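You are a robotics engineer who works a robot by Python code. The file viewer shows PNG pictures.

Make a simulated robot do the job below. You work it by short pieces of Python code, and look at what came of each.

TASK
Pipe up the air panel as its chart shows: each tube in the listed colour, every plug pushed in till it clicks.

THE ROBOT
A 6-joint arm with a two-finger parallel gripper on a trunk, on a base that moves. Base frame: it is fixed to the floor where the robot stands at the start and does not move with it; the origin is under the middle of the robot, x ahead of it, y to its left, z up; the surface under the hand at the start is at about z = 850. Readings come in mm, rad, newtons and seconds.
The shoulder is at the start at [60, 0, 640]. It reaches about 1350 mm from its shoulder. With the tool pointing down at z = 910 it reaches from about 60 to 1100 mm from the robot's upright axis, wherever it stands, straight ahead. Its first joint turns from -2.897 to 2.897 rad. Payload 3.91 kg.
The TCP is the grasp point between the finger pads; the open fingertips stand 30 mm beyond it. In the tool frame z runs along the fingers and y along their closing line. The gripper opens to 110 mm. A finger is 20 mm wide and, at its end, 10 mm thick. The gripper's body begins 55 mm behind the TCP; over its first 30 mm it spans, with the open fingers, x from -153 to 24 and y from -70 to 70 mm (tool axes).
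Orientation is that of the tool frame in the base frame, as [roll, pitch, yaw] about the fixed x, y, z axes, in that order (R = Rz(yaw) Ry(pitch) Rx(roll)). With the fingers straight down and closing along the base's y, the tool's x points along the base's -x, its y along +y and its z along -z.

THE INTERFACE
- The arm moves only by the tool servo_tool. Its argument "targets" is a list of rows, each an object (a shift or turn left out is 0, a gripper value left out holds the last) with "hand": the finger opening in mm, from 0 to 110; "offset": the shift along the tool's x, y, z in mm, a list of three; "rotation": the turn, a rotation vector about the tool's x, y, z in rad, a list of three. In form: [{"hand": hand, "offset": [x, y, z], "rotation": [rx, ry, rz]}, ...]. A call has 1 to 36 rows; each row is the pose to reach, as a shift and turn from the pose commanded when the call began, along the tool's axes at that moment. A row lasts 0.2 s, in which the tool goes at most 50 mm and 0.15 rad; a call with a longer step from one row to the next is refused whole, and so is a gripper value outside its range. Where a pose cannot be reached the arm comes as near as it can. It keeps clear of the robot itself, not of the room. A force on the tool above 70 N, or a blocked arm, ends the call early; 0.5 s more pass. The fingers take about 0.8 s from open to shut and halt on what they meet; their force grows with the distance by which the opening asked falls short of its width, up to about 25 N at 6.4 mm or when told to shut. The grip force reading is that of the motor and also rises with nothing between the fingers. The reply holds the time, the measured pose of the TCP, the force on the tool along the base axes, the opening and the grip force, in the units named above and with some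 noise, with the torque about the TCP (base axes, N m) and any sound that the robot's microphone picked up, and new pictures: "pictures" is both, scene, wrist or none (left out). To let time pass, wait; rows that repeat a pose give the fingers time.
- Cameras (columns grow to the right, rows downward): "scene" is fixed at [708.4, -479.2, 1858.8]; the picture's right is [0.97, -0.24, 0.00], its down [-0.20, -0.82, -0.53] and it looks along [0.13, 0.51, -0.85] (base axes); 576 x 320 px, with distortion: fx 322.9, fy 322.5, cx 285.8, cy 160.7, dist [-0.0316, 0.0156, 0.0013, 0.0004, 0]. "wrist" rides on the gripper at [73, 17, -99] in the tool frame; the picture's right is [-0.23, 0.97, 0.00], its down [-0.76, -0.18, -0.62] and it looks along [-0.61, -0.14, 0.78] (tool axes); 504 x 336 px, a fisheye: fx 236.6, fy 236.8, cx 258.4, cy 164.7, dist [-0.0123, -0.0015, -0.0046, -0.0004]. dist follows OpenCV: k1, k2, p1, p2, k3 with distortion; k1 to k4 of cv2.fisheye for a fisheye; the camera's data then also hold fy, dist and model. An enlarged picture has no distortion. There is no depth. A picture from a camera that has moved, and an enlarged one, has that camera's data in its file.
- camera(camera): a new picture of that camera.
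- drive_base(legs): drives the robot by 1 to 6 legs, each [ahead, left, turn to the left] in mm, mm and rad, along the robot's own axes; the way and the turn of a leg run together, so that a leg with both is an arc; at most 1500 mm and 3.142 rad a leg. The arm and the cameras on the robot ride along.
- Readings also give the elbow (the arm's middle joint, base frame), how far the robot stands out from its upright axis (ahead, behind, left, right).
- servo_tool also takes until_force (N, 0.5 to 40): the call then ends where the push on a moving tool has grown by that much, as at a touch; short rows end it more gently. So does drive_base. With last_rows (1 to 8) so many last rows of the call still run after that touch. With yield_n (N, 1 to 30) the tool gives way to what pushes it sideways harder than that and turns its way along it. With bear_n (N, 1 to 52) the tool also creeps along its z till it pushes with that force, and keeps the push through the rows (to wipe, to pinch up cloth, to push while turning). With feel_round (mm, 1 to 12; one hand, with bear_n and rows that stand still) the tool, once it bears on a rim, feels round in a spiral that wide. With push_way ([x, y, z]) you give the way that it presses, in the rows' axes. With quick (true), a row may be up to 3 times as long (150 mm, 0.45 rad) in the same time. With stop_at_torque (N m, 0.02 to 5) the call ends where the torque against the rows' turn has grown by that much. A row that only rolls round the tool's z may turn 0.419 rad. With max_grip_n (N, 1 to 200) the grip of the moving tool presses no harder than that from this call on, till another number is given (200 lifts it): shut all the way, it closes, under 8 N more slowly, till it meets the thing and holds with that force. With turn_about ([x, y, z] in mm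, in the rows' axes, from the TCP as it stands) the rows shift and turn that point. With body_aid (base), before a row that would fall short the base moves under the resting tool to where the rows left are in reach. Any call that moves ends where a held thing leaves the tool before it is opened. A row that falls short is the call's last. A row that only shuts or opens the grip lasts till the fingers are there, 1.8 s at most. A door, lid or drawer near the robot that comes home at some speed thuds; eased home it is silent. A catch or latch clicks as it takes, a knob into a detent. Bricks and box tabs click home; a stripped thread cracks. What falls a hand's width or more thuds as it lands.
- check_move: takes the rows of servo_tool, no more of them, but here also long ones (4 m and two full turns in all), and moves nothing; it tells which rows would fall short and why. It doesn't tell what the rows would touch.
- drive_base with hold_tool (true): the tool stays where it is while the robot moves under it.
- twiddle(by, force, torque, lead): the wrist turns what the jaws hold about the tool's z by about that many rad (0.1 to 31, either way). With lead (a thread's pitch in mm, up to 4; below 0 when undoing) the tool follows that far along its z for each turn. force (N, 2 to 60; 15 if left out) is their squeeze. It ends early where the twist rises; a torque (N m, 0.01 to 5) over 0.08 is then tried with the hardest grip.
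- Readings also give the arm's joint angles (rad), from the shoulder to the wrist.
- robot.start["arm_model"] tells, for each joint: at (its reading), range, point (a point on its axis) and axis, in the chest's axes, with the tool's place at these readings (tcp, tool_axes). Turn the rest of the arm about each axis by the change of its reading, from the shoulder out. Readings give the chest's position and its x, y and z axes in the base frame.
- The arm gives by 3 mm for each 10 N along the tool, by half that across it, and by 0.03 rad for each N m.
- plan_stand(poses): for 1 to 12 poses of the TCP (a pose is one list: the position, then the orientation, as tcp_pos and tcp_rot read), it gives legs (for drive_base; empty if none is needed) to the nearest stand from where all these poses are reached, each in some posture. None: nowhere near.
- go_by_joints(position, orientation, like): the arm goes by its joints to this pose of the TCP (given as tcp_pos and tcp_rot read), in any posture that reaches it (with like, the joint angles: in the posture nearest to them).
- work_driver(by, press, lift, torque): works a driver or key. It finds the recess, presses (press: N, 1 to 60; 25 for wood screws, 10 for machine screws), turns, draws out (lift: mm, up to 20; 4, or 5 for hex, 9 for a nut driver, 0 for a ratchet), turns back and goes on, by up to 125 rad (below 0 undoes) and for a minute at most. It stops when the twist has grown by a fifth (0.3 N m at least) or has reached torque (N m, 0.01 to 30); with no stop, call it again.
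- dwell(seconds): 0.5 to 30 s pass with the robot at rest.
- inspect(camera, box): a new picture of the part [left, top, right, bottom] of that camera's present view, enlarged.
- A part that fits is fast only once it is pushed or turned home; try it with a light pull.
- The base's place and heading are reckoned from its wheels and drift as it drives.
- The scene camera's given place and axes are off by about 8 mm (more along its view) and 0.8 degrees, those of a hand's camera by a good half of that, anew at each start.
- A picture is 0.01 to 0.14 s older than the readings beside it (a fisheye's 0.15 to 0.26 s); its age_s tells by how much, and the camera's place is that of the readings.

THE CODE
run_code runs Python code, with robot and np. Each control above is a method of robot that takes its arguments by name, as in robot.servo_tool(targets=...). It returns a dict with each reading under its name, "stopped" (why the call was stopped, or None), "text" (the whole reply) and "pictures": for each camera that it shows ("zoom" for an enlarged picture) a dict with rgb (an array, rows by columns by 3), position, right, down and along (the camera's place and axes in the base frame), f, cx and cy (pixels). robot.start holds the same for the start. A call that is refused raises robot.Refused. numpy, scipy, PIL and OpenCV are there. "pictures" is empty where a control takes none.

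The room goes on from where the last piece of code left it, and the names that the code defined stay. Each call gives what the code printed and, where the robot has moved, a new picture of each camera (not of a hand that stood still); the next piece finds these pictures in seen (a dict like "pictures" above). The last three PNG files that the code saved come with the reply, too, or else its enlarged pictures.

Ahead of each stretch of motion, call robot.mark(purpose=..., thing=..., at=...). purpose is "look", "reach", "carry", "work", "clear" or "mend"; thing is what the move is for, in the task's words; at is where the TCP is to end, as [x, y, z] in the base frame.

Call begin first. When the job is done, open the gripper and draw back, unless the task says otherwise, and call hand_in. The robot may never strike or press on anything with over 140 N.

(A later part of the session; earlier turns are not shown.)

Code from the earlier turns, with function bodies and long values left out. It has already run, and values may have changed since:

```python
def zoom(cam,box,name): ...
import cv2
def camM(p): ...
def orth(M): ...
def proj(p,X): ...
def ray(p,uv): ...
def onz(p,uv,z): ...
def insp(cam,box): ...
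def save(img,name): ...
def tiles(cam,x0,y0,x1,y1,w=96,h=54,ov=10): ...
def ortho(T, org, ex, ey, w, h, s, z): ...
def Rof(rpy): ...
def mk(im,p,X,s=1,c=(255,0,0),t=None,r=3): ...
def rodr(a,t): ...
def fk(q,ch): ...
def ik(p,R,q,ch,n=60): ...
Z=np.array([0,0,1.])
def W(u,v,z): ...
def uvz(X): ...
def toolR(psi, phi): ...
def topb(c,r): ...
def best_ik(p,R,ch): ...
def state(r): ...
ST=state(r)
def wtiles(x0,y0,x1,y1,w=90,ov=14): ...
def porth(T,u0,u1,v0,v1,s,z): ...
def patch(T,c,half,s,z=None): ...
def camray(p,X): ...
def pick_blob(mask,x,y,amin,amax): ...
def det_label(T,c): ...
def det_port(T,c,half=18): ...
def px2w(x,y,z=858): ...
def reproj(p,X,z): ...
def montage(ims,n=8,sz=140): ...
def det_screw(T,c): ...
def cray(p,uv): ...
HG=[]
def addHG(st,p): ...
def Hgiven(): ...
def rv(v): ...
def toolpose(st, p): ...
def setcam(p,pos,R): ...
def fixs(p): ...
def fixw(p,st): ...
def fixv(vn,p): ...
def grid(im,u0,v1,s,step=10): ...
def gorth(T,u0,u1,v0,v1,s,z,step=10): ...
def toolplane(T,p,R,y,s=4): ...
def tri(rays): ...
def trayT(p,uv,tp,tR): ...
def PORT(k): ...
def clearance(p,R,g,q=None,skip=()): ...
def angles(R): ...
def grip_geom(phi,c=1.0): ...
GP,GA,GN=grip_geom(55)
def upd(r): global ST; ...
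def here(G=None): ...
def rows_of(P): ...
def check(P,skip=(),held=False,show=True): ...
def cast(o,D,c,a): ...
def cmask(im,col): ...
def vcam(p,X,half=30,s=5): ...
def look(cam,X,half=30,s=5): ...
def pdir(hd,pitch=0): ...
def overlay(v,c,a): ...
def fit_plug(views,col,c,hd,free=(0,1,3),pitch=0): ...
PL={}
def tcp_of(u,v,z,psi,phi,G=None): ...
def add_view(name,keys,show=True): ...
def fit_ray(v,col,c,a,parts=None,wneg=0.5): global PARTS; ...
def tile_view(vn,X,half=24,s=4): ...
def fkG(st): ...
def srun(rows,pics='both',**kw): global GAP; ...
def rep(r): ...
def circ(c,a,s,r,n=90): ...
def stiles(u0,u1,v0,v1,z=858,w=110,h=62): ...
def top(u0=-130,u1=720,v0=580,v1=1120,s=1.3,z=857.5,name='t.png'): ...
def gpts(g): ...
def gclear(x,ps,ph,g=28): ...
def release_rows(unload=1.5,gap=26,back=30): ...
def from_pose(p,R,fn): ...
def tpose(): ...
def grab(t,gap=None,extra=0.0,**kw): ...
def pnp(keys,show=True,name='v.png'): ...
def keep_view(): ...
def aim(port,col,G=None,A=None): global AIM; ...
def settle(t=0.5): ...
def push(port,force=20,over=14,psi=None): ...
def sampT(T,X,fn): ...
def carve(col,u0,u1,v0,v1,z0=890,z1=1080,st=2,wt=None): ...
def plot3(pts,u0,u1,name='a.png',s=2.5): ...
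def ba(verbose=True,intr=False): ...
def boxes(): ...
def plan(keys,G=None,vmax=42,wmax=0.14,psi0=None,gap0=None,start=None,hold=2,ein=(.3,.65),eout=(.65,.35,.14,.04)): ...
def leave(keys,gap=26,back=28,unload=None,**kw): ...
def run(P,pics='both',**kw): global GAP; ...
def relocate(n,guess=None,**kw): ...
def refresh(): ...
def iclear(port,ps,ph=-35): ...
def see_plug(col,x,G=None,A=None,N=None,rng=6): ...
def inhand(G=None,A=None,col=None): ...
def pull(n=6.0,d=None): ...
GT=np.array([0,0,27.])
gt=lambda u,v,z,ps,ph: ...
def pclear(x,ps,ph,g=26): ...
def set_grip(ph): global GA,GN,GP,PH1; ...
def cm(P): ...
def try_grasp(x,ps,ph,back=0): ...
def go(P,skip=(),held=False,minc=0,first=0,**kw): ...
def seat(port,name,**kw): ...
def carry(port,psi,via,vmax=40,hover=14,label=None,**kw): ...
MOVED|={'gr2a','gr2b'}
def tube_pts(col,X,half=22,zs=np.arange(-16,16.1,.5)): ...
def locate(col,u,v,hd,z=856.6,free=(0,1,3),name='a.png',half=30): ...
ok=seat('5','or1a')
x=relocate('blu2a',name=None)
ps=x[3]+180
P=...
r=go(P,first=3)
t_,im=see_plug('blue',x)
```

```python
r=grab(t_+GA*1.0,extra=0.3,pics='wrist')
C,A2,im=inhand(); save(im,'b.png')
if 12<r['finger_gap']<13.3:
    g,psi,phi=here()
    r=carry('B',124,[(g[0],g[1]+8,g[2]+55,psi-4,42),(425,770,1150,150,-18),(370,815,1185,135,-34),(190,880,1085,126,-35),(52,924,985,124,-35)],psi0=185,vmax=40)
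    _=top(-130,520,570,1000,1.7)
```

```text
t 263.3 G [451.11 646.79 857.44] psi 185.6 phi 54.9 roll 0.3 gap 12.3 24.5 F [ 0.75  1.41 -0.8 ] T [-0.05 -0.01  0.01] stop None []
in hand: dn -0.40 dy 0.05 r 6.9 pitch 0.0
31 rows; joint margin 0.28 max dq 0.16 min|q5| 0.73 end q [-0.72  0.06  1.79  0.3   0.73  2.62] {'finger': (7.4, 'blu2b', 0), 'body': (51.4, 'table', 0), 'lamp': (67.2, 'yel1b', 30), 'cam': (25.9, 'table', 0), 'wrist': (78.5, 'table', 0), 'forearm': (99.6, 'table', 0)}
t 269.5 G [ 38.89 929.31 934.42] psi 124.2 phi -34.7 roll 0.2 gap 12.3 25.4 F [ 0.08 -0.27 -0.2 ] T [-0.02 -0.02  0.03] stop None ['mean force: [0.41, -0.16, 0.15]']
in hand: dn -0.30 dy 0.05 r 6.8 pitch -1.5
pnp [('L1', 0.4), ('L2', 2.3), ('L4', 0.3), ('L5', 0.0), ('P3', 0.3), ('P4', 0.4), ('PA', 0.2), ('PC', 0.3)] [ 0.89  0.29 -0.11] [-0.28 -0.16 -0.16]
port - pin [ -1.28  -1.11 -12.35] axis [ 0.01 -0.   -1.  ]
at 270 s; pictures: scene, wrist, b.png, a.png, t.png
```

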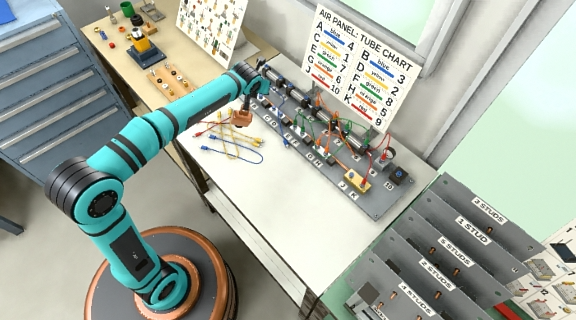

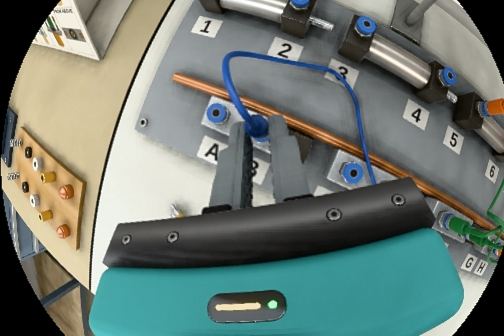

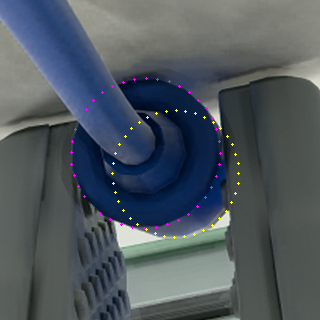

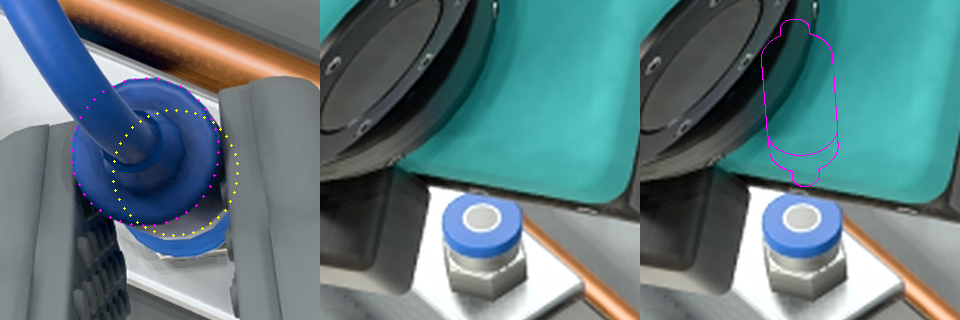

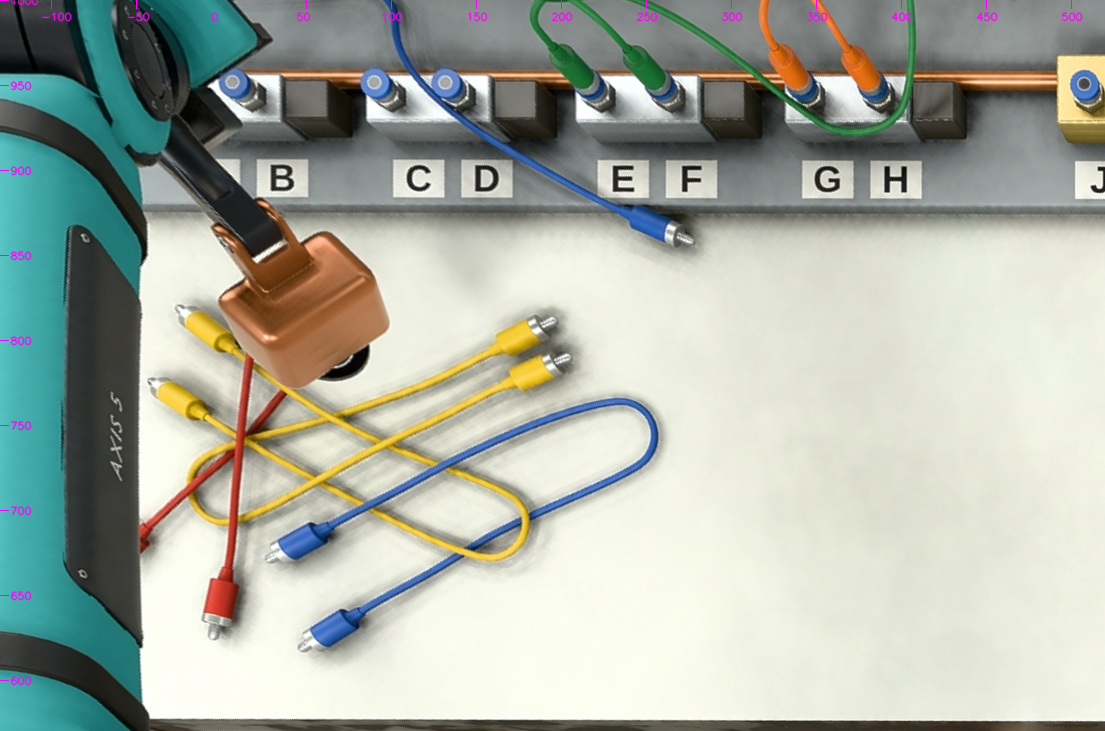

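```python
ok=seat('B','blu2a'); print(ok)
save(gorth(stiles(120,320,830,960,w=70,h=45),120,320,830,960,4.5,856.5,10),'b.png')
```

```text
t 272.8 G [ 36.87 928.59 913.19] psi 123.9 phi -35.6 roll 0.4 gap 12.3 25.0 F [ 1.64  4.79 14.5 ] T [ 0.39  0.1  -0.09] stop None ['heard: snap']
pin depth by model 8.9 SNAP
t 273.5 G [ 37.22 928.53 913.6 ] psi 123.9 phi -34.8 roll 0.3 gap 12.3 24.9 F [ 3.96  2.54 -2.1 ] T [ 0.09 -0.11 -0.06] stop None ['mean force: [3.83, -1.86, -0.36]']
t 274.2 G [ 37.24 928.32 913.12] psi 123.9 phi -34.7 roll 0.2 gap 12.3 24.8 F [ 1.71  3.85 -6.9 ] T [ 0.1  -0.12 -0.08] stop None ['mean force: [5.36, 0.64, -6.49]']
pull -6.5 N, rose -0.1 mm
True
at 274 s; pictures: scene, wrist, b.png
```

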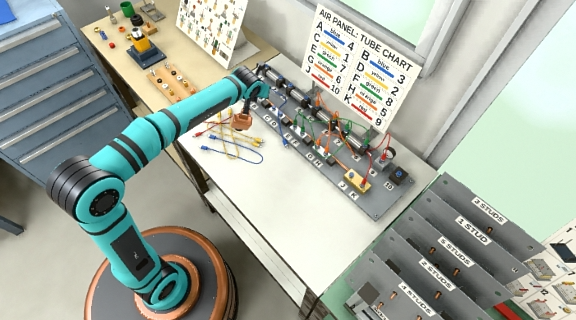

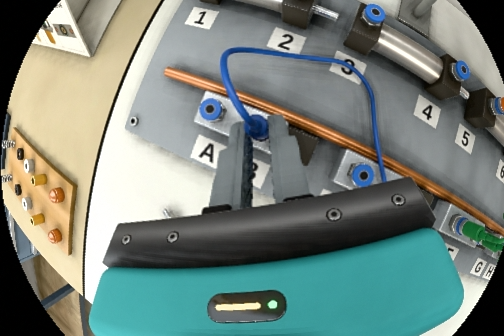

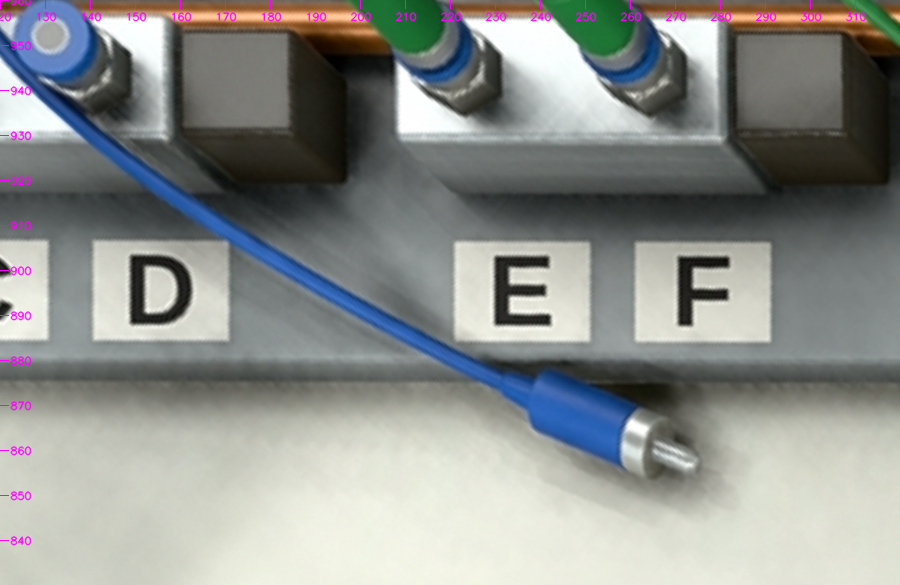

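```python
HELD={'blu2b'}; PL['blu2b'][:4]=[254,866,857,-24]
tg=(210,884.5,870)
robot.mark(purpose='reach',thing='blue tube, second plug (draw it off the panel edge)',at=tcp_of(*tg,150,0,GT))
P=leave([(135,872,985,138,-16,22),(*gt(206,882,935,149,-2),20),(*gt(tg[0],tg[1],tg[2]+16,150,0),20)],vmax=40,back=32,psi0=124)
r=go(P,first=3)
Y=tube_pts('blue',W(*tg))
```

```text
13 rows; joint margin 0.39 max dq 0.16 min|q5| 0.75 end q [-0.56  0.15  1.69 -0.    1.3   2.17] {'finger': (7.0, 'valves', 12), 'body': (32.1, 'RF', 10), 'lamp': (71.0, 'RG', 12), 'cam': (109.5, 'RE', 10), 'wrist': (91.3, 'RE', 12), 'forearm': (124.7, 'RE', 10)}
t 277.7 G [205.27 887.47 890.02] psi 150.0 phi -0.2 roll -0.1 gap 20.4 0.1 F [-0.17  0.32 -0.8 ] T [ 0.    0.   -0.01] stop None ['mean force: [0.09, 0.18, -0.07]']
tube at [209.99 884.44 870.  ] 0.0
at 278 s; pictures: scene, wrist, a.png
```

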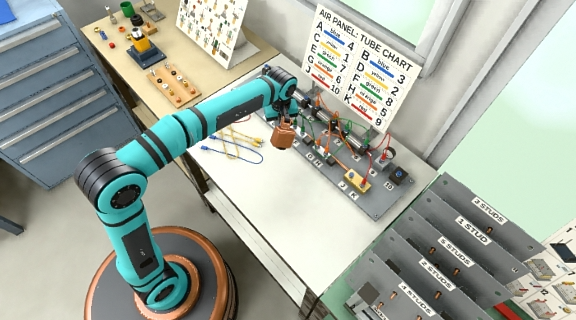

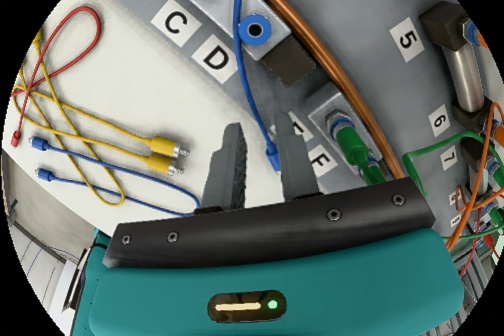

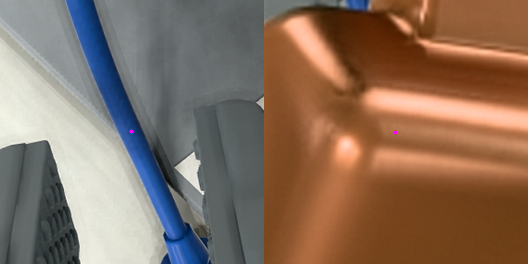

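```python
d=ST['R'].T@(W(*tg)-Z*2.5-(ST['p']+ST['R']@GT))
r=srun([(d*.55,20),(d,15),(d,1.5)],pics='none')
r['pictures']=robot.camera(camera='wrist')['pictures']; upd(r); HG.pop()
g=here(GT)[0]
robot.mark(purpose='carry',thing='blue tube, second plug, onto the open table',at=tcp_of(268,800,866,180,20,GT))
P=plan([(g[0]+8,g[1]-18,g[2]+45,156,4,1.5),(258,812,905,174,14,1.5),(268,798,866,182,20,1.5)],G=GT,vmax=24)
r=go(P,held=True)
_=top(60,480,680,1000,2.2)
```

```text
t 279.0 G [206.71 887.63 868.86] psi 150.1 phi -0.4 roll 0.4 gap 3.4 25.5 F [-0.7   0.82  3.5 ] T [ 0.14 -0.12  0.05] stop None []
13 rows; joint margin 0.62 max dq 0.09 min|q5| 1.27 end q [-0.61  0.02  1.91 -0.37  1.27  1.78] {'finger': (9.4, 'valves', 0), 'body': (22.4, 'RF', 0), 'lamp': (65.1, 'RG', 0), 'cam': (90.5, 'yel1a', 10), 'wrist': (81.3, 'RE', 0), 'forearm': (115.1, 'RE', 0)}
t 281.7 G [262.3  798.56 863.48] psi 181.9 phi 19.7 roll -0.5 gap 3.4 24.7 F [-0.57  0.42 -1.  ] T [-0.    0.06  0.01] stop None ['mean force: [0.27, 0.21, -0.2]']
at 282 s; pictures: scene, wrist, t.png
```

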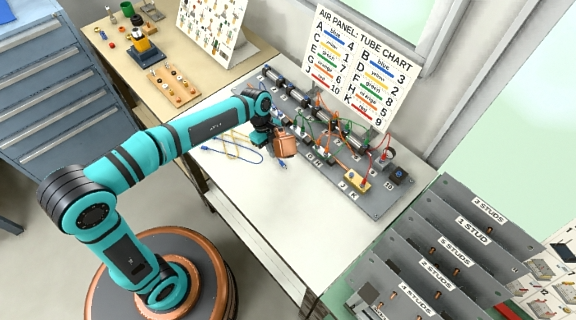

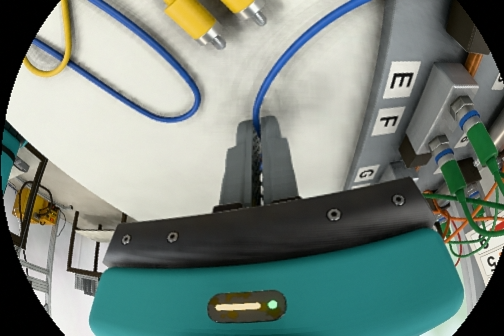

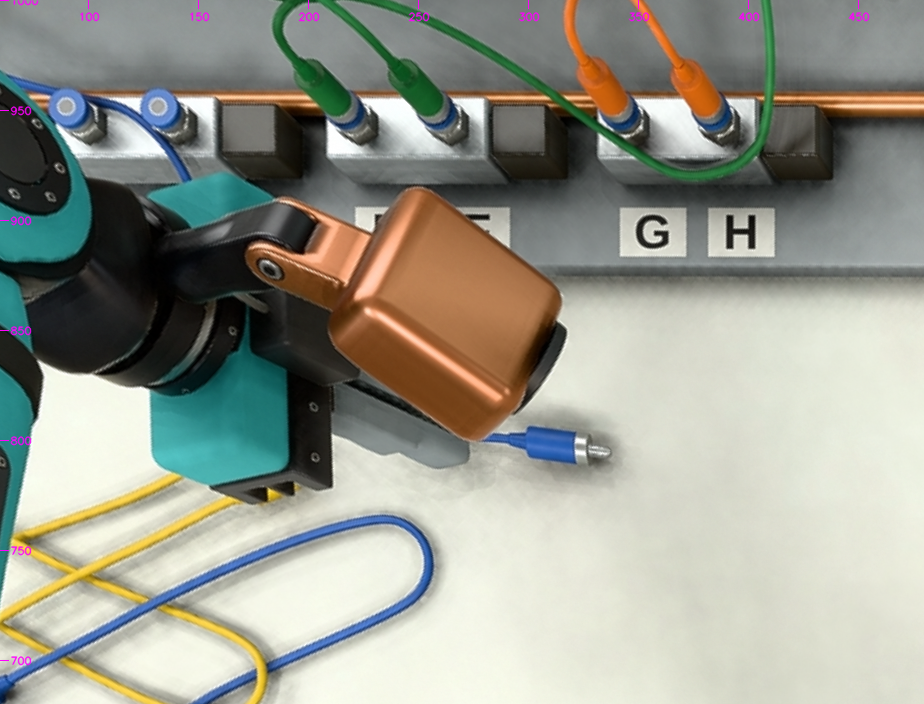

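```python
set_grip(52)
robot.mark(purpose='reach',thing='blue tube, second plug',at=tcp_of(314,790,857,165,52))
P=leave([(298,803,893,168,50,28)],gap=26,back=12,unload=0,psi0=182,vmax=30)[1:]
r=go(P)
x=relocate('blu2b',(314,785,-20),half=45)
for dp in(0,8,15): pclear(x,x[3]+180+dp,52)
```

```text
12 rows; joint margin 0.41 max dq 0.1 min|q5| 1.27 end q [-0.7   0.13  1.85 -0.78  1.6   2.15] {'finger': (8.4, 'table', 0), 'body': (33.0, 'PE', 11), 'lamp': (89.4, 'RG', 0), 'cam': (49.3, 'yel1a', 11), 'wrist': (87.4, 'PE', 9), 'forearm': (100.5, 'RB', 9)}
t 284.5 G [298.11 801.57 894.46] psi 167.9 phi 50.1 roll 0.1 gap 27.3 0.1 F [ 0.07 -0.72 -0.2 ] T [0.01 0.   0.  ] stop None ['mean force: [0.31, 0.36, -0.36]']
blue [312.66 790.44 857.   -20.81   0.  ] -126
159.19331983686897 52 margin 0.36 [-0.67  0.17  1.88 -0.74  1.65  2.28] {'finger': (1.0, 'table'), 'body': (22.8, 'PE'), 'cam': (7.6, 'panel')}
167.19331983686897 52 margin 0.44 [-0.68  0.14  1.93 -0.8   1.56  2.21] {'finger': (1.0, 'table'), 'cam': (9.3, 'yel1a')}
174.19331983686897 52 margin 0.52 [-0.7   0.1   1.97 -0.85  1.49  2.15] {'finger': (1.0, 'table'), 'cam': (3.6, 'yel1a')}
at 285 s; pictures: scene, wrist, a.png
```

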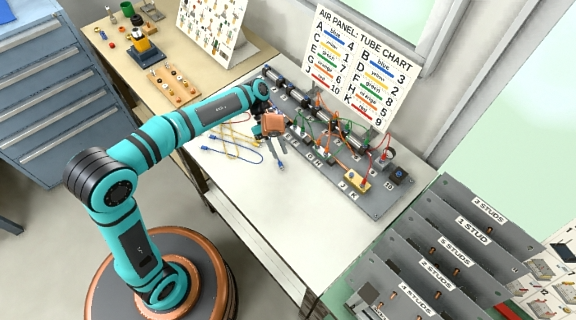

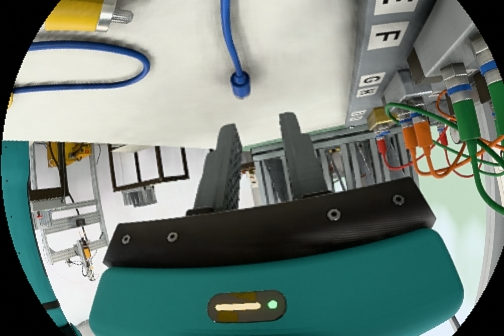

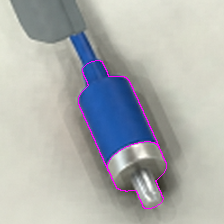

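```python
P=plan([(x[0]-2,x[1]+1,x[2]+24,164,52,28),(x[0],x[1],x[2]+11,163,52,28)],vmax=26)
r=go(P)
t_,im=see_plug('blue',x); save(im,'a.png')
for ps in(112,115): iclear('3',ps,-38)
```

```text
8 rows; joint margin 0.38 max dq 0.03 min|q5| 1.61 end q [-0.68  0.15  1.89 -0.77  1.62  2.23] {'finger': (12.0, 'table', 5), 'body': (30.6, 'PE', 5), 'lamp': (124.4, 'RG', 5), 'cam': (20.3, 'panel', 7), 'wrist': (67.2, 'yel1a', 5), 'forearm': (76.0, 'PD', 7)}
t 286.2 G [312.54 789.88 868.05] psi 163.1 phi 51.9 roll -0.0 gap 27.3 0.1 F [ 0.52 -0.51  0.5 ] T [ 0.02  0.01 -0.02] stop None ['mean force: [-0.34, 0.28, 0.06]']
plug seen at [312.43 789.91 856.97] from grip: down 11.1 y 0.0 ahead -0.1
3 112 -38 margin 0.20 [-0.66  0.21  1.63  0.21  0.65  2.8 ] {'lamp': (22.8, 'PD')}
3 115 -38 margin 0.30 [-0.65  0.22  1.63  0.27  0.67  2.71] {'lamp': (22.3, 'PD')}
at 286 s; pictures: scene, wrist, a.png
```

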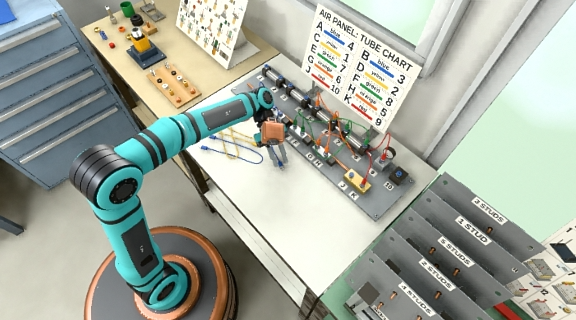

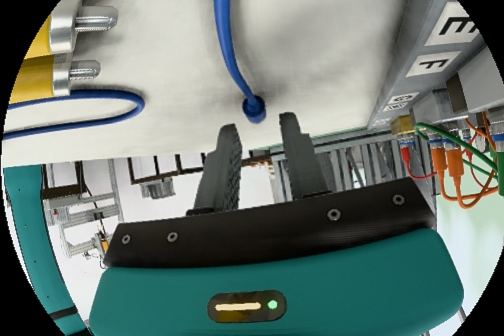

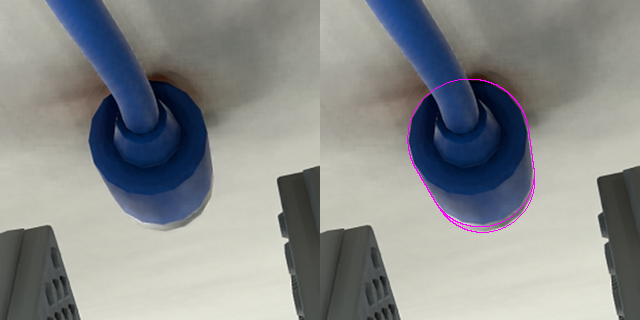

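```python
r=grab(t_+GA*1.0,extra=0.3,pics='wrist')
C,A2,im=inhand(); save(im,'b.png')
if 12<r['finger_gap']<13.3:
    g,psi,phi=here()
    r=carry('3',115,[(g[0]-8,g[1]+2,g[2]+55,psi-3,40),(185,880,1130,135,-15),(105,1015,1125,118,-37),(85,1047,1010,115,-38)],psi0=163,vmax=42)
    save(cv2.resize(insp('scene',[225,55,365,175])['rgb'],None,fx=1.6,fy=1.6,interpolation=cv2.INTER_CUBIC),'c.png')
```

```text
t 287.5 G [312.91 790.12 856.53] psi 163.1 phi 52.1 roll -0.1 gap 12.4 24.8 F [0.59 0.48 1.8 ] T [ 0.03 -0.04  0.  ] stop None []
in hand: dn -0.80 dy -0.10 r 6.9 pitch -1.5
24 rows; joint margin 0.23 max dq 0.13 min|q5| 0.71 end q [-0.65  0.21  1.6   0.26  0.71  2.72] {'finger': (11.4, 'table', 0), 'body': (31.5, 'PE', 0), 'lamp': (25.1, 'PE', 21), 'cam': (26.0, 'panel', 0), 'wrist': (70.7, 'PE', 0), 'forearm': (81.3, 'PD', 0)}
t 292.4 G [  83.61 1046.9   945.91] psi 115.1 phi -38.0 roll 0.2 gap 13.0 25.0 F [-0.67  0.24 -0.9 ] T [-0.02 -0.01  0.  ] stop None ['mean force: [-0.15, -0.04, -0.59]']
in hand: dn -0.60 dy 0.05 r 6.8 pitch -2.5
pnp [('L1', 0.4), ('L2', 0.8), ('P1', 0.3), ('P2', 0.1), ('P4', 0.1)] [ 0.44 -0.03  0.36] [0.01 0.02 0.03]
port - pin [ -0.68   2.13 -14.31] axis [ 0.01 -0.01 -1.  ]
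at 292 s; pictures: scene, wrist, b.png, a.png, c.png
```

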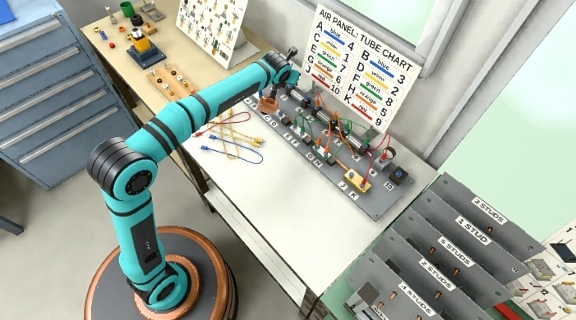

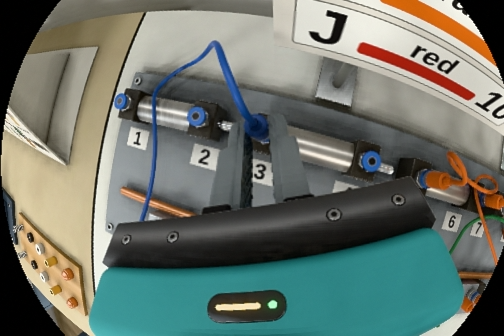

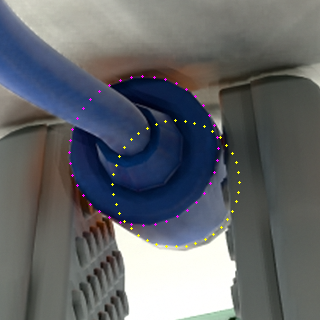

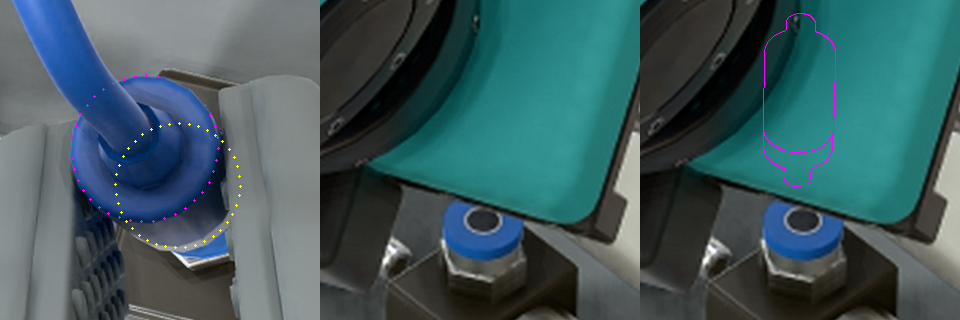

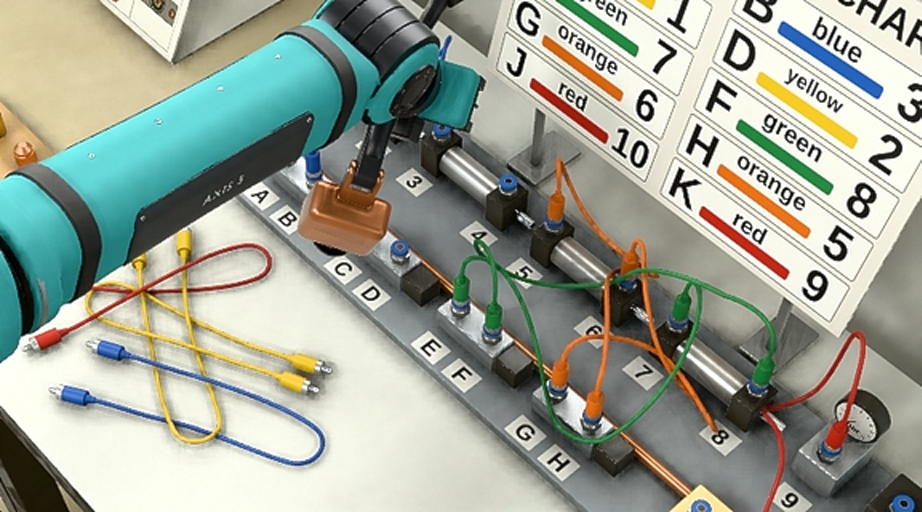

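```python
ok=seat('3','blu2b'); print(ok)
HELD=set()
for n in('blu1a','blu1b','redL2','yel2a','yel1a','yel1b'):
    try: relocate(n,name=None,half=24)
    except AssertionError: print('hidden',n)
x=PL['blu1a']; HELD={'blu1a'}
for ph in(55,52): pclear(x,x[3]+180,ph)
for ps in(60,75,88): iclear('A',ps)
for ps in(70,80,85): iclear('4',ps)
```

```text
t 295.2 G [  82.98 1048.91  923.8 ] psi 115.2 phi -39.0 roll 0.1 gap 13.0 24.9 F [-1.98  1.17 16.7 ] T [0.32 0.22 0.02] stop None ['heard: snap']
pin depth by model 7.8 SNAP
t 295.9 G [  83.15 1049.23  924.31] psi 115.1 phi -37.8 roll -0.1 gap 13.0 24.9 F [ 0.38 -0.99 -6.2 ] T [-0.14 -0.04  0.  ] stop None ['mean force: [-1.38, -1.13, -2.1]']
pull -5.2 N, rose 0.5 mm
True
blue [  45.4   681.57  856.02 -151.03    0.  ] -162
blue [  64.49  629.94  856.02 -147.67    0.  ] -164
red [  -1.2   646.1   856.02 -102.06    0.  ] -113
yellow [ -3.79 803.08 856.05 140.94   0.  ] -51
hidden yel2a
yellow [177.01 803.36 855.97  26.56   0.  ] -153
yellow [185.23 782.5  856.14  23.82   0.  ] -151
28.97354564882255 55 margin 0.44 [-0.58  0.03  2.07  0.85  1.56 -2.23] {'finger': (0.0, 'table'), 'cam': (7.8, 'table')}
28.97354564882255 52 margin 0.47 [-0.59  0.02  2.06  0.81  1.54 -2.21] {'finger': (0.0, 'table'), 'cam': (13.9, 'yel1b')}
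A 60 -35 margin 0.87 [-0.99  0.17  1.7  -0.62  1.02 -1.85] {}
A 75 -35 margin 0.81 [-0.96  0.12  1.76 -0.53  0.86 -2.14] {}
A 88 -35 margin 0.55 [-0.92  0.09  1.79 -0.4   0.74 -2.45] {}
4 70 -35 margin 0.61 [-0.67  0.23  1.61 -0.42  0.81 -2.39] {'lamp': (20.1, 'PB')}
4 80 -35 margin 0.34 [-0.64  0.21  1.63 -0.28  0.74 -2.66] {}
4 85 -35 margin 0.20 [-0.63  0.2   1.64 -0.2   0.71 -2.8 ] {}
at 296 s; pictures: scene, wrist, 870_zoom.png, 871_zoom.png, 872_zoom.png
```

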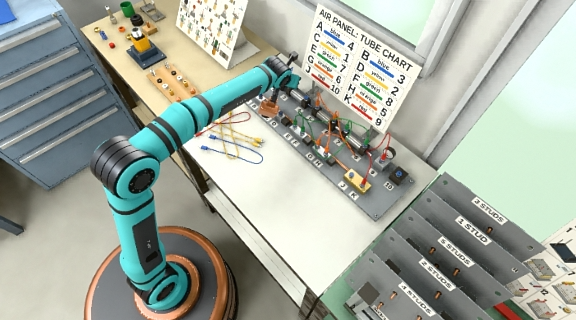

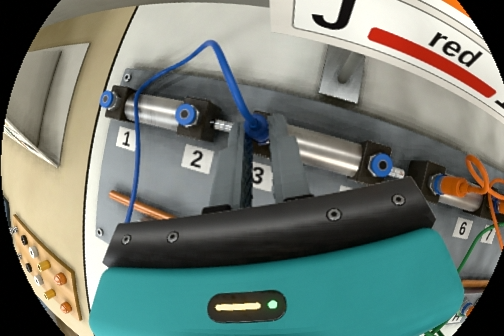

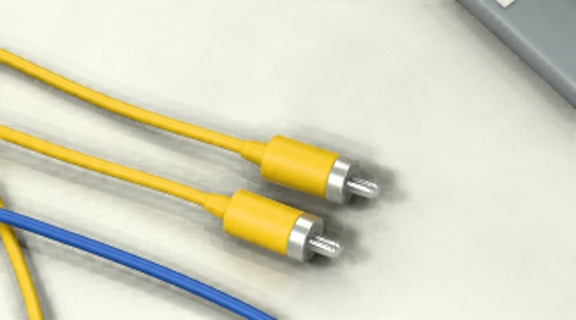

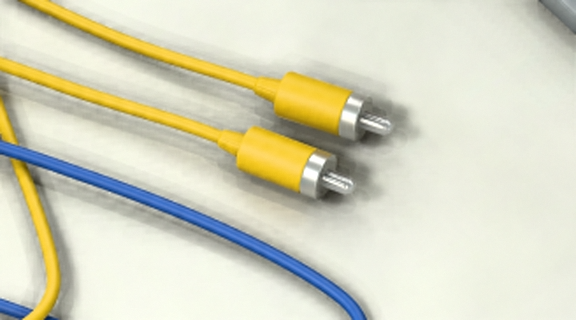

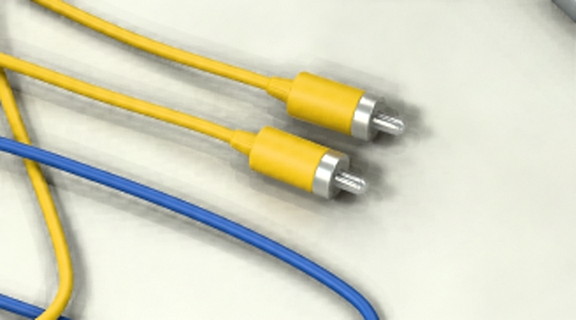

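```python
x=PL['blu1b']; HELD={'blu1b'}; CUR='blue'; set_grip(55); ps=x[3]+180
def go2(P,first=0,skip=(),held=False,**kw):
    """a long path in two calls"""
    mg,w=check(P[first:],skip,held); bad={k:v for k,v in w.items() if v[0]<0 and k!='finger'}; assert mg>0.02 and not bad,(mg,bad)
    n=len(P)//2
    for part,last in((P[:n],False),(P[n:],True)):
        t=cm(part); assert t.startswith('every row'),t
        r=run(part,pics='both' if last else 'wrist',**kw)
        if r['stopped']: break
    return r
robot.mark(purpose='reach',thing='blue tube, first plug',at=tcp_of(x[0],x[1],x[2],ps,55))
P=leave([(115,950,1060,130,-26,24),(115,780,1050,250,2,26),(75,650,960,360,32,28),(x[0]+1,x[1]+1,x[2]+45,ps+358,51,28),(x[0],x[1],x[2]+11,ps+360,55,28)],vmax=44,back=38,psi0=115,wmax=0.14)
print(len(P))
r=go2(P,first=3)
t_,im=see_plug('blue',x); save(im,'a.png')
```

```text
48
45 rows; joint margin 0.29 max dq 0.17 min|q5| 0.72 end q [-0.56 -0.05  2.13  0.81  1.62 -2.27] {'finger': (11.0, 'table', 42), 'body': (48.3, 'table', 42), 'lamp': (34.0, 'RE', 0), 'cam': (18.8, 'table', 44), 'wrist': (72.9, 'table', 44), 'forearm': (85.5, 'yel1b', 42)}
t 301.6 G [ 114.54  772.13 1049.31] psi 256.4 phi 3.9 roll -0.1 gap 25.8 0.1 F [ 0.33  0.62 -0.1 ] T [-0.02 -0.01  0.  ] stop None []
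t 306.6 G [ 62.83 629.85 867.74] psi 32.3 phi 55.2 roll 0.0 gap 27.6 0.0 F [ 0.47 -0.82  0.1 ] T [-0.01  0.02  0.01] stop None ['mean force: [0.04, 0.14, -0.13]']
plug seen at [ 64.5  629.49 856.94] from grip: down 10.8 y 1.2 ahead -1.3
at 307 s; pictures: scene, wrist, a.png
```

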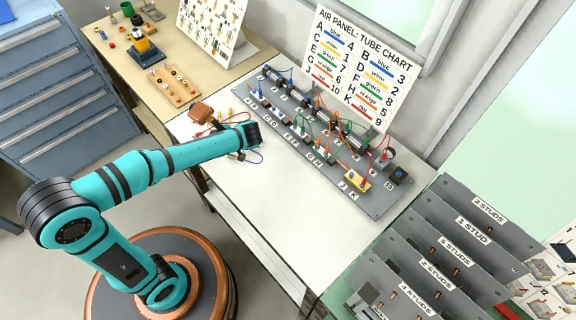

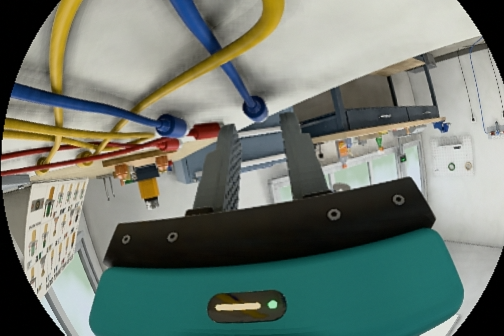

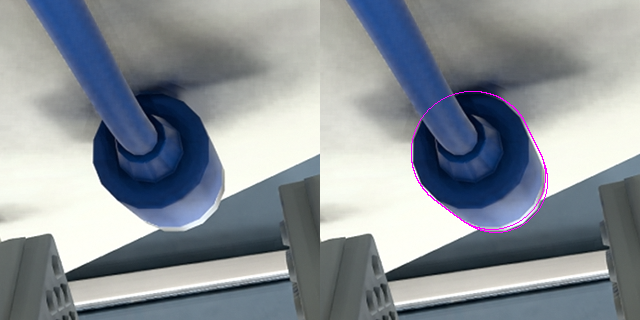

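```python
r=grab(t_+GA*1.0,extra=0.3,pics='wrist')
C,A2,im=inhand(); save(im,'b.png')
if 12<r['finger_gap']<13.3:
    g,psi,phi=here()
    robot.mark(purpose='carry',thing='blue tube plug to port A',at=tcp_of(*uvz(PORT('A')+Z*13),62,-35))
    P=plan([(g[0]+8,g[1]-14,g[2]+8,psi,54,0),(108,566,872,34,50,0),(130,585,990,45,5,0)],vmax=28,hold=0,eout=(.6,.25))
    r=go(P,held=True)
    _=top(-130,400,540,900,2)
```

```text
t 307.8 G [ 64.66 628.19 856.76] psi 32.2 phi 55.2 roll 0.2 gap 12.6 25.1 F [-0.68 -0.43  0.  ] T [0.   0.   0.01] stop None []
in hand: dn -0.70 dy 0.20 r 6.8 pitch 0.0
11 rows; joint margin 0.36 max dq 0.11 min|q5| 1.54 end q [-0.79 -0.32  1.97  0.08  1.54 -2.05] {'finger': (5.0, 'table', 0), 'body': (42.6, 'table', 0), 'lamp': (157.3, 'blu1a', 0), 'cam': (13.8, 'table', 0), 'wrist': (67.6, 'table', 0), 'forearm': (83.8, 'yel1b', 0)}
t 311.0 G [130.51 583.85 990.09] psi 44.9 phi 5.1 roll -0.3 gap 12.6 25.0 F [ 0.48 -0.59  0.3 ] T [0.02 0.04 0.  ] stop None []
at 312 s; pictures: scene, wrist, b.png, t.png
```

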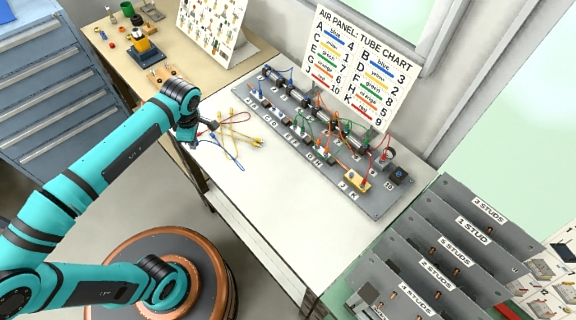

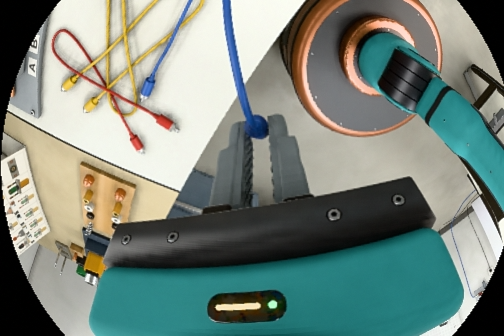

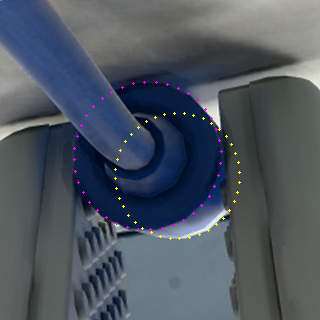

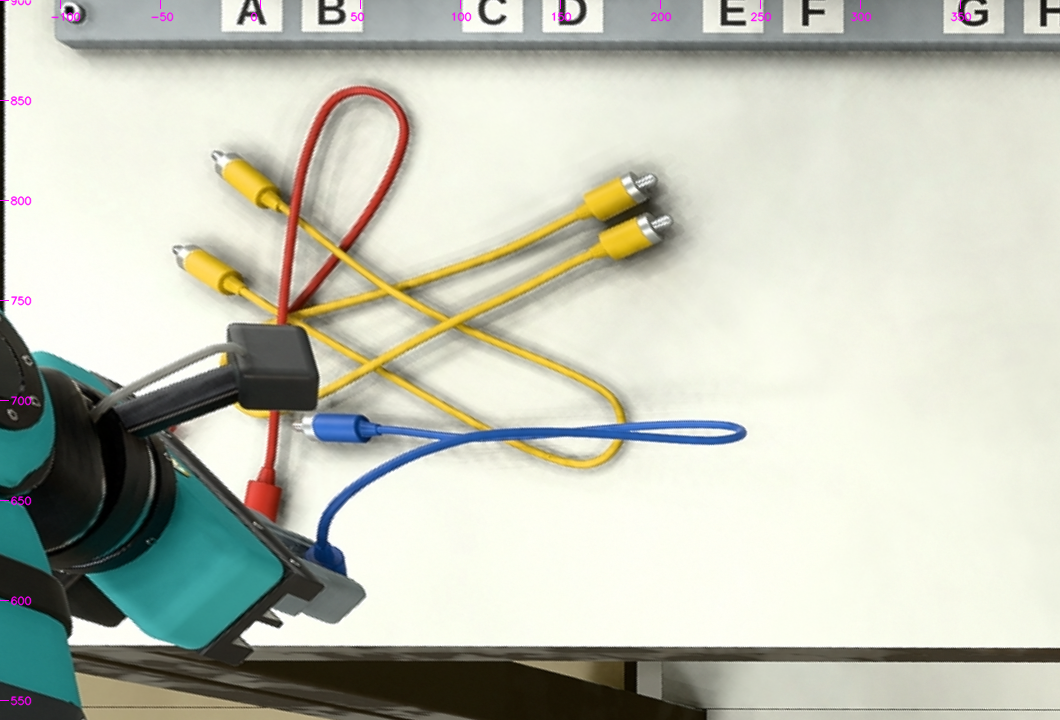

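```python
r=carry('A',60,[(95,740,1005,54,-22),(12,905,985,60,-35)],vmax=38)
_=top(-130,400,560,1000,2)
```

```text
17 rows; joint margin 0.49 max dq 0.11 min|q5| 1.05 end q [-0.99  0.17  1.66 -0.6   1.05 -1.88] {'finger': (17.1, 'PB', 14), 'body': (89.6, 'RB', 14), 'lamp': (56.2, 'left', 16), 'cam': (146.4, 'RB', 14), 'wrist': (149.5, 'RB', 14), 'forearm': (180.5, 'RB', 14)}
t 315.4 G [ -2.73 929.24 934.23] psi 60.1 phi -35.4 roll 0.2 gap 12.5 24.7 F [-0.11 -0.85 -0.6 ] T [-0.01 -0.02 -0.01] stop None ['mean force: [0.08, -0.24, -0.01]']
in hand: dn -0.50 dy 0.05 r 6.8 pitch -1.0
pnp [('L1', 0.5), ('L3', 0.0), ('LB', 0.4), ('LC', 1.6), ('LD', 1.1), ('LE', 0.4), ('LF', 0.5), ('P1', 0.2), ('PC', 0.1), ('PD', 0.2)] [0.11 0.05 0.22] [-0.41 -0.34 -1.14]
port - pin [  1.5   -0.61 -12.5 ] axis [ 0.01  0.   -1.  ]
at 316 s; pictures: scene, wrist, a.png, t.png
```

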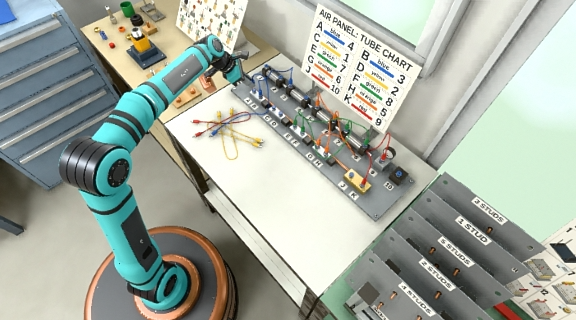

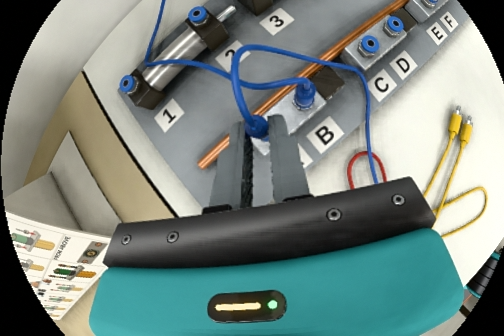

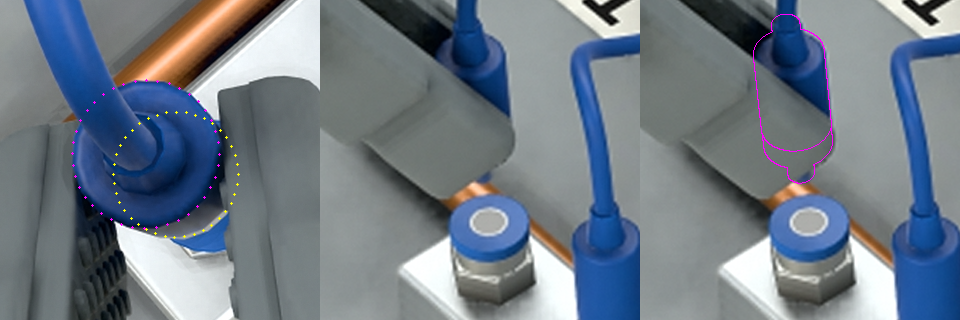

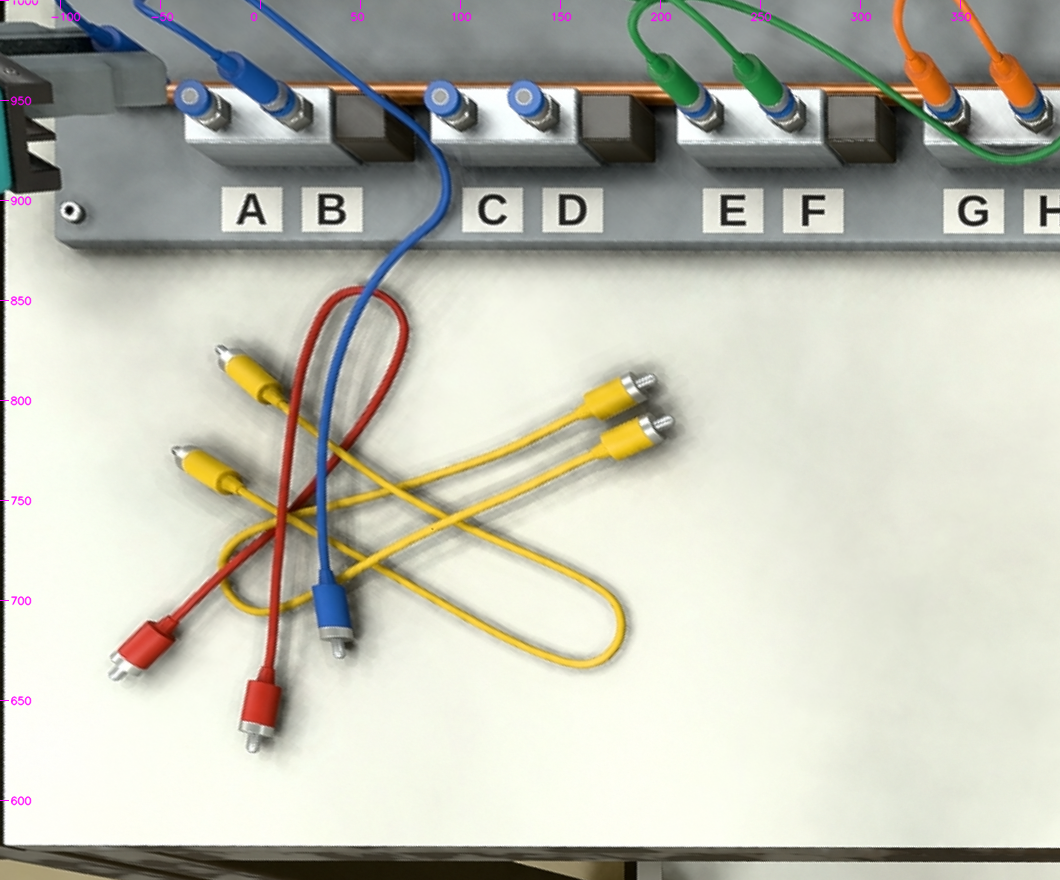

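```python
ok=seat('A','blu1b'); print(ok)
HELD=set()
x,vs=locate('blue',37,693,278,z=859,half=35); 
x2,cs=fit_plug([vs],'blue',W(*x[:3]),x[3],free=(0,1,3,4)); print(x2,cs)
save(np.hstack([look('scene',W(*x[:3]),45,6)['rgb'],cv2.resize(overlay(vs,W(*x2[:3]),pdir(x2[3],x2[4])),(540,540))]),'a.png')
HELD={'blu1a'}
for ph,ps in((43,78),(46,78),(46,74),(49,72),(52,70)): pclear(x,ps,ph); print(try_grasp(x,ps,ph))
```

```text
t 318.1 G [ -0.46 928.06 913.99] psi 60.1 phi -36.1 roll -0.0 gap 12.5 24.7 F [ 1.12  1.9  14.1 ] T [ 0.3 -0.2  0. ] stop None ['heard: snap']
pin depth by model 7.7 SNAP
t 318.7 G [ -0.84 927.58 914.36] psi 60.0 phi -35.1 roll 0.3 gap 12.5 24.8 F [-0.34 -2.77 -5.2 ] T [-0.15  0.04 -0.05] stop None ['mean force: [-2.08, -1.82, -3.21]']
pull -4.2 N, rose 0.4 mm
True
blue [ 37.64 692.41 859.   278.8    0.  ] -140
[ 37.5  693.61 859.   274.34  -7.47] -146.85089285714287
78 43 margin 0.19 [-0.78  0.17  1.83  0.34  1.81 -2.68] {'finger': (3.0, 'table')}
every row is in reach
78 46 margin 0.16 [-0.77  0.18  1.83  0.36  1.85 -2.68] {'finger': (3.0, 'table')}
every row is in reach
74 46 margin 0.18 [-0.76  0.17  1.84  0.4   1.83 -2.63] {'finger': (3.0, 'table')}
every row is in reach
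72 49 margin 0.15 [-0.74  0.19  1.84  0.44  1.86 -2.61] {'finger': (3.0, 'table')}
every row is in reach
70 52 margin 0.13 [-0.73  0.2   1.85  0.48  1.88 -2.59] {'finger': (3.0, 'table'), 'cam': (19.6, 'table')}
every row is in reach
at 319 s; pictures: scene, wrist, a.png
```

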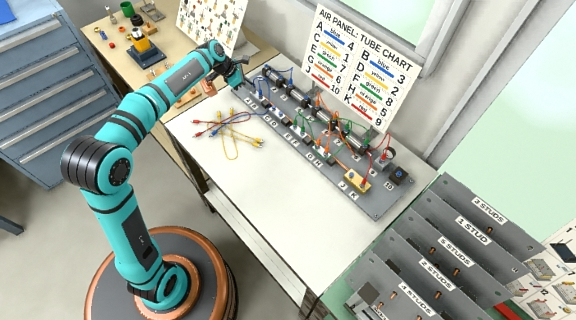

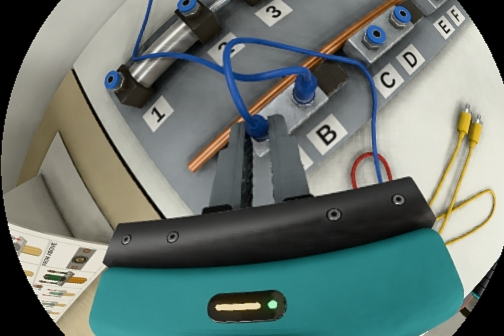

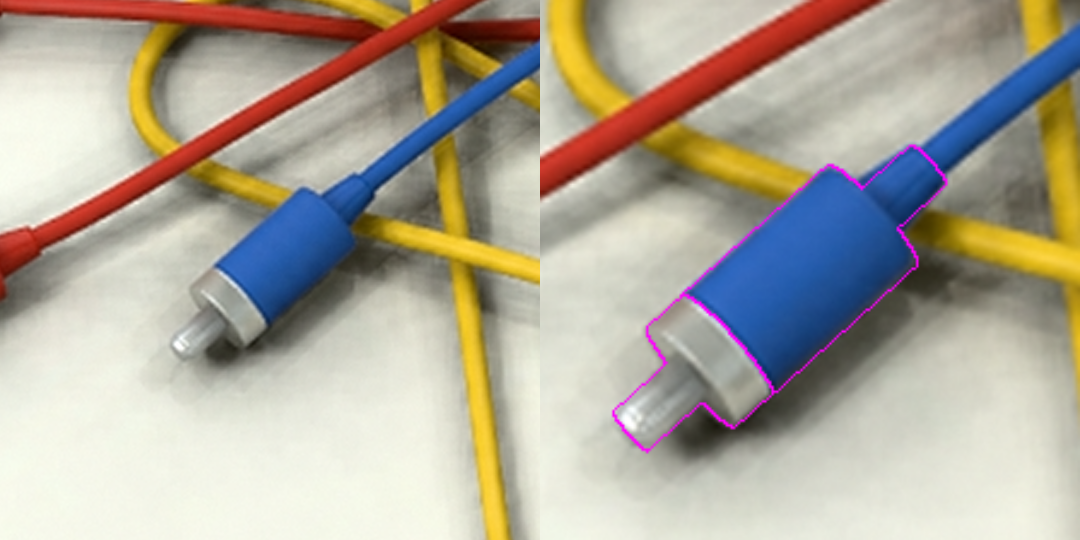

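```python
x=x2.copy(); x[2]=858.6; PL['blu1a']=x; MOVED.add('blu1a'); set_grip(55)
robot.mark(purpose='reach',thing='blue tube, second plug',at=tcp_of(x[0],x[1],x[2],78,47.5))
P=leave([(5,790,965,68,0,26),(x[0],x[1]+1,x[2]+50,77,41,27),(x[0],x[1],x[2]+12,78,47.5,27)],vmax=42,gap=24,back=34,psi0=60)
r=go(P,first=3)
t_,im=see_plug('blue',x); save(im,'a.png')
```

```text
17 rows; joint margin 0.12 max dq 0.14 min|q5| 1.08 end q [-0.77  0.19  1.81  0.38  1.89 -2.67] {'finger': (14.7, 'table', 16), 'body': (47.8, 'yel2b', 16), 'lamp': (63.4, 'left', 0), 'cam': (35.8, 'panel', 16), 'wrist': (54.1, 'RB', 16), 'forearm': (57.4, 'RB', 14)}
Traceback (most recent call last):
  File "code111", line 5, in <module>
    r=go(P,first=3)
  File "code65", line 6, in go
    assert mg>0.02 and not bad and t.startswith('every row'),(mg,bad,t)
           ^^^^^^^^^^^^^^^^^^^^^^^^^^^^^^^^^^^^^^^^^^^^^^^^^
AssertionError: (np.float64(0.11764638746618306), {}, "would fall short: row 15, 16, 17, 18, 19, 20 (row 15: the arm would meet the robot's body; short by 6.0 mm and 0.017 rad; no clear posture reaches the last pose from here; it does with the base 100.0 mm ahead and 0.0 to the left; it does with the tool turned by [0.175, 0.052, -0.192] rad about the base axes; with body_aid the robot looks for a place from which the rows are in reach)")
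at 319 s; pictures: scene, wrist
```

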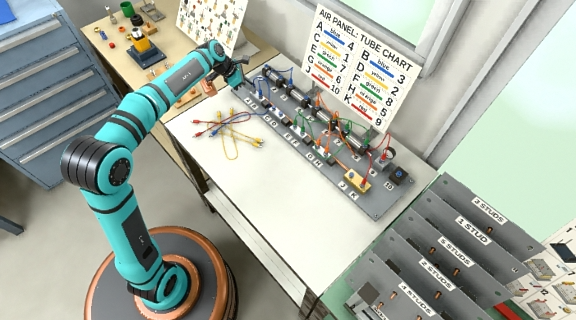

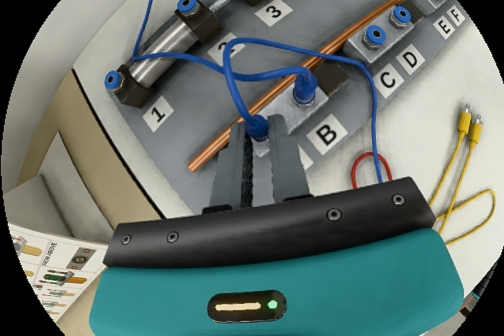

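```python
P=leave([(5,790,965,66,0,26),(x[0],x[1]+1,x[2]+50,72,39,29),(x[0],x[1],x[2]+12,73,47,29)],vmax=42,gap=24,back=34,psi0=60)
r=go(P,first=3)
t_,im=see_plug('blue',x); save(im,'a.png')
```

```text
17 rows; joint margin 0.15 max dq 0.14 min|q5| 1.08 end q [-0.75  0.17  1.83  0.42  1.86 -2.61] {'finger': (14.7, 'table', 16), 'body': (48.5, 'yel2b', 16), 'lamp': (62.8, 'left', 0), 'cam': (39.4, 'panel', 14), 'wrist': (63.4, 'RB', 14), 'forearm': (65.5, 'RB', 14)}
t 323.0 G [ 37.74 695.39 871.93] psi 73.2 phi 46.8 roll -0.2 gap 28.5 0.1 F [0.51 0.52 0.1 ] T [ 0.02 -0.   -0.03] stop None ['mean force: [0.13, -0.24, -0.5]']
plug seen at [ 36.   694.55 857.61] from grip: down 14.0 y -1.4 ahead 3.3
at 323 s; pictures: scene, wrist, a.png
```

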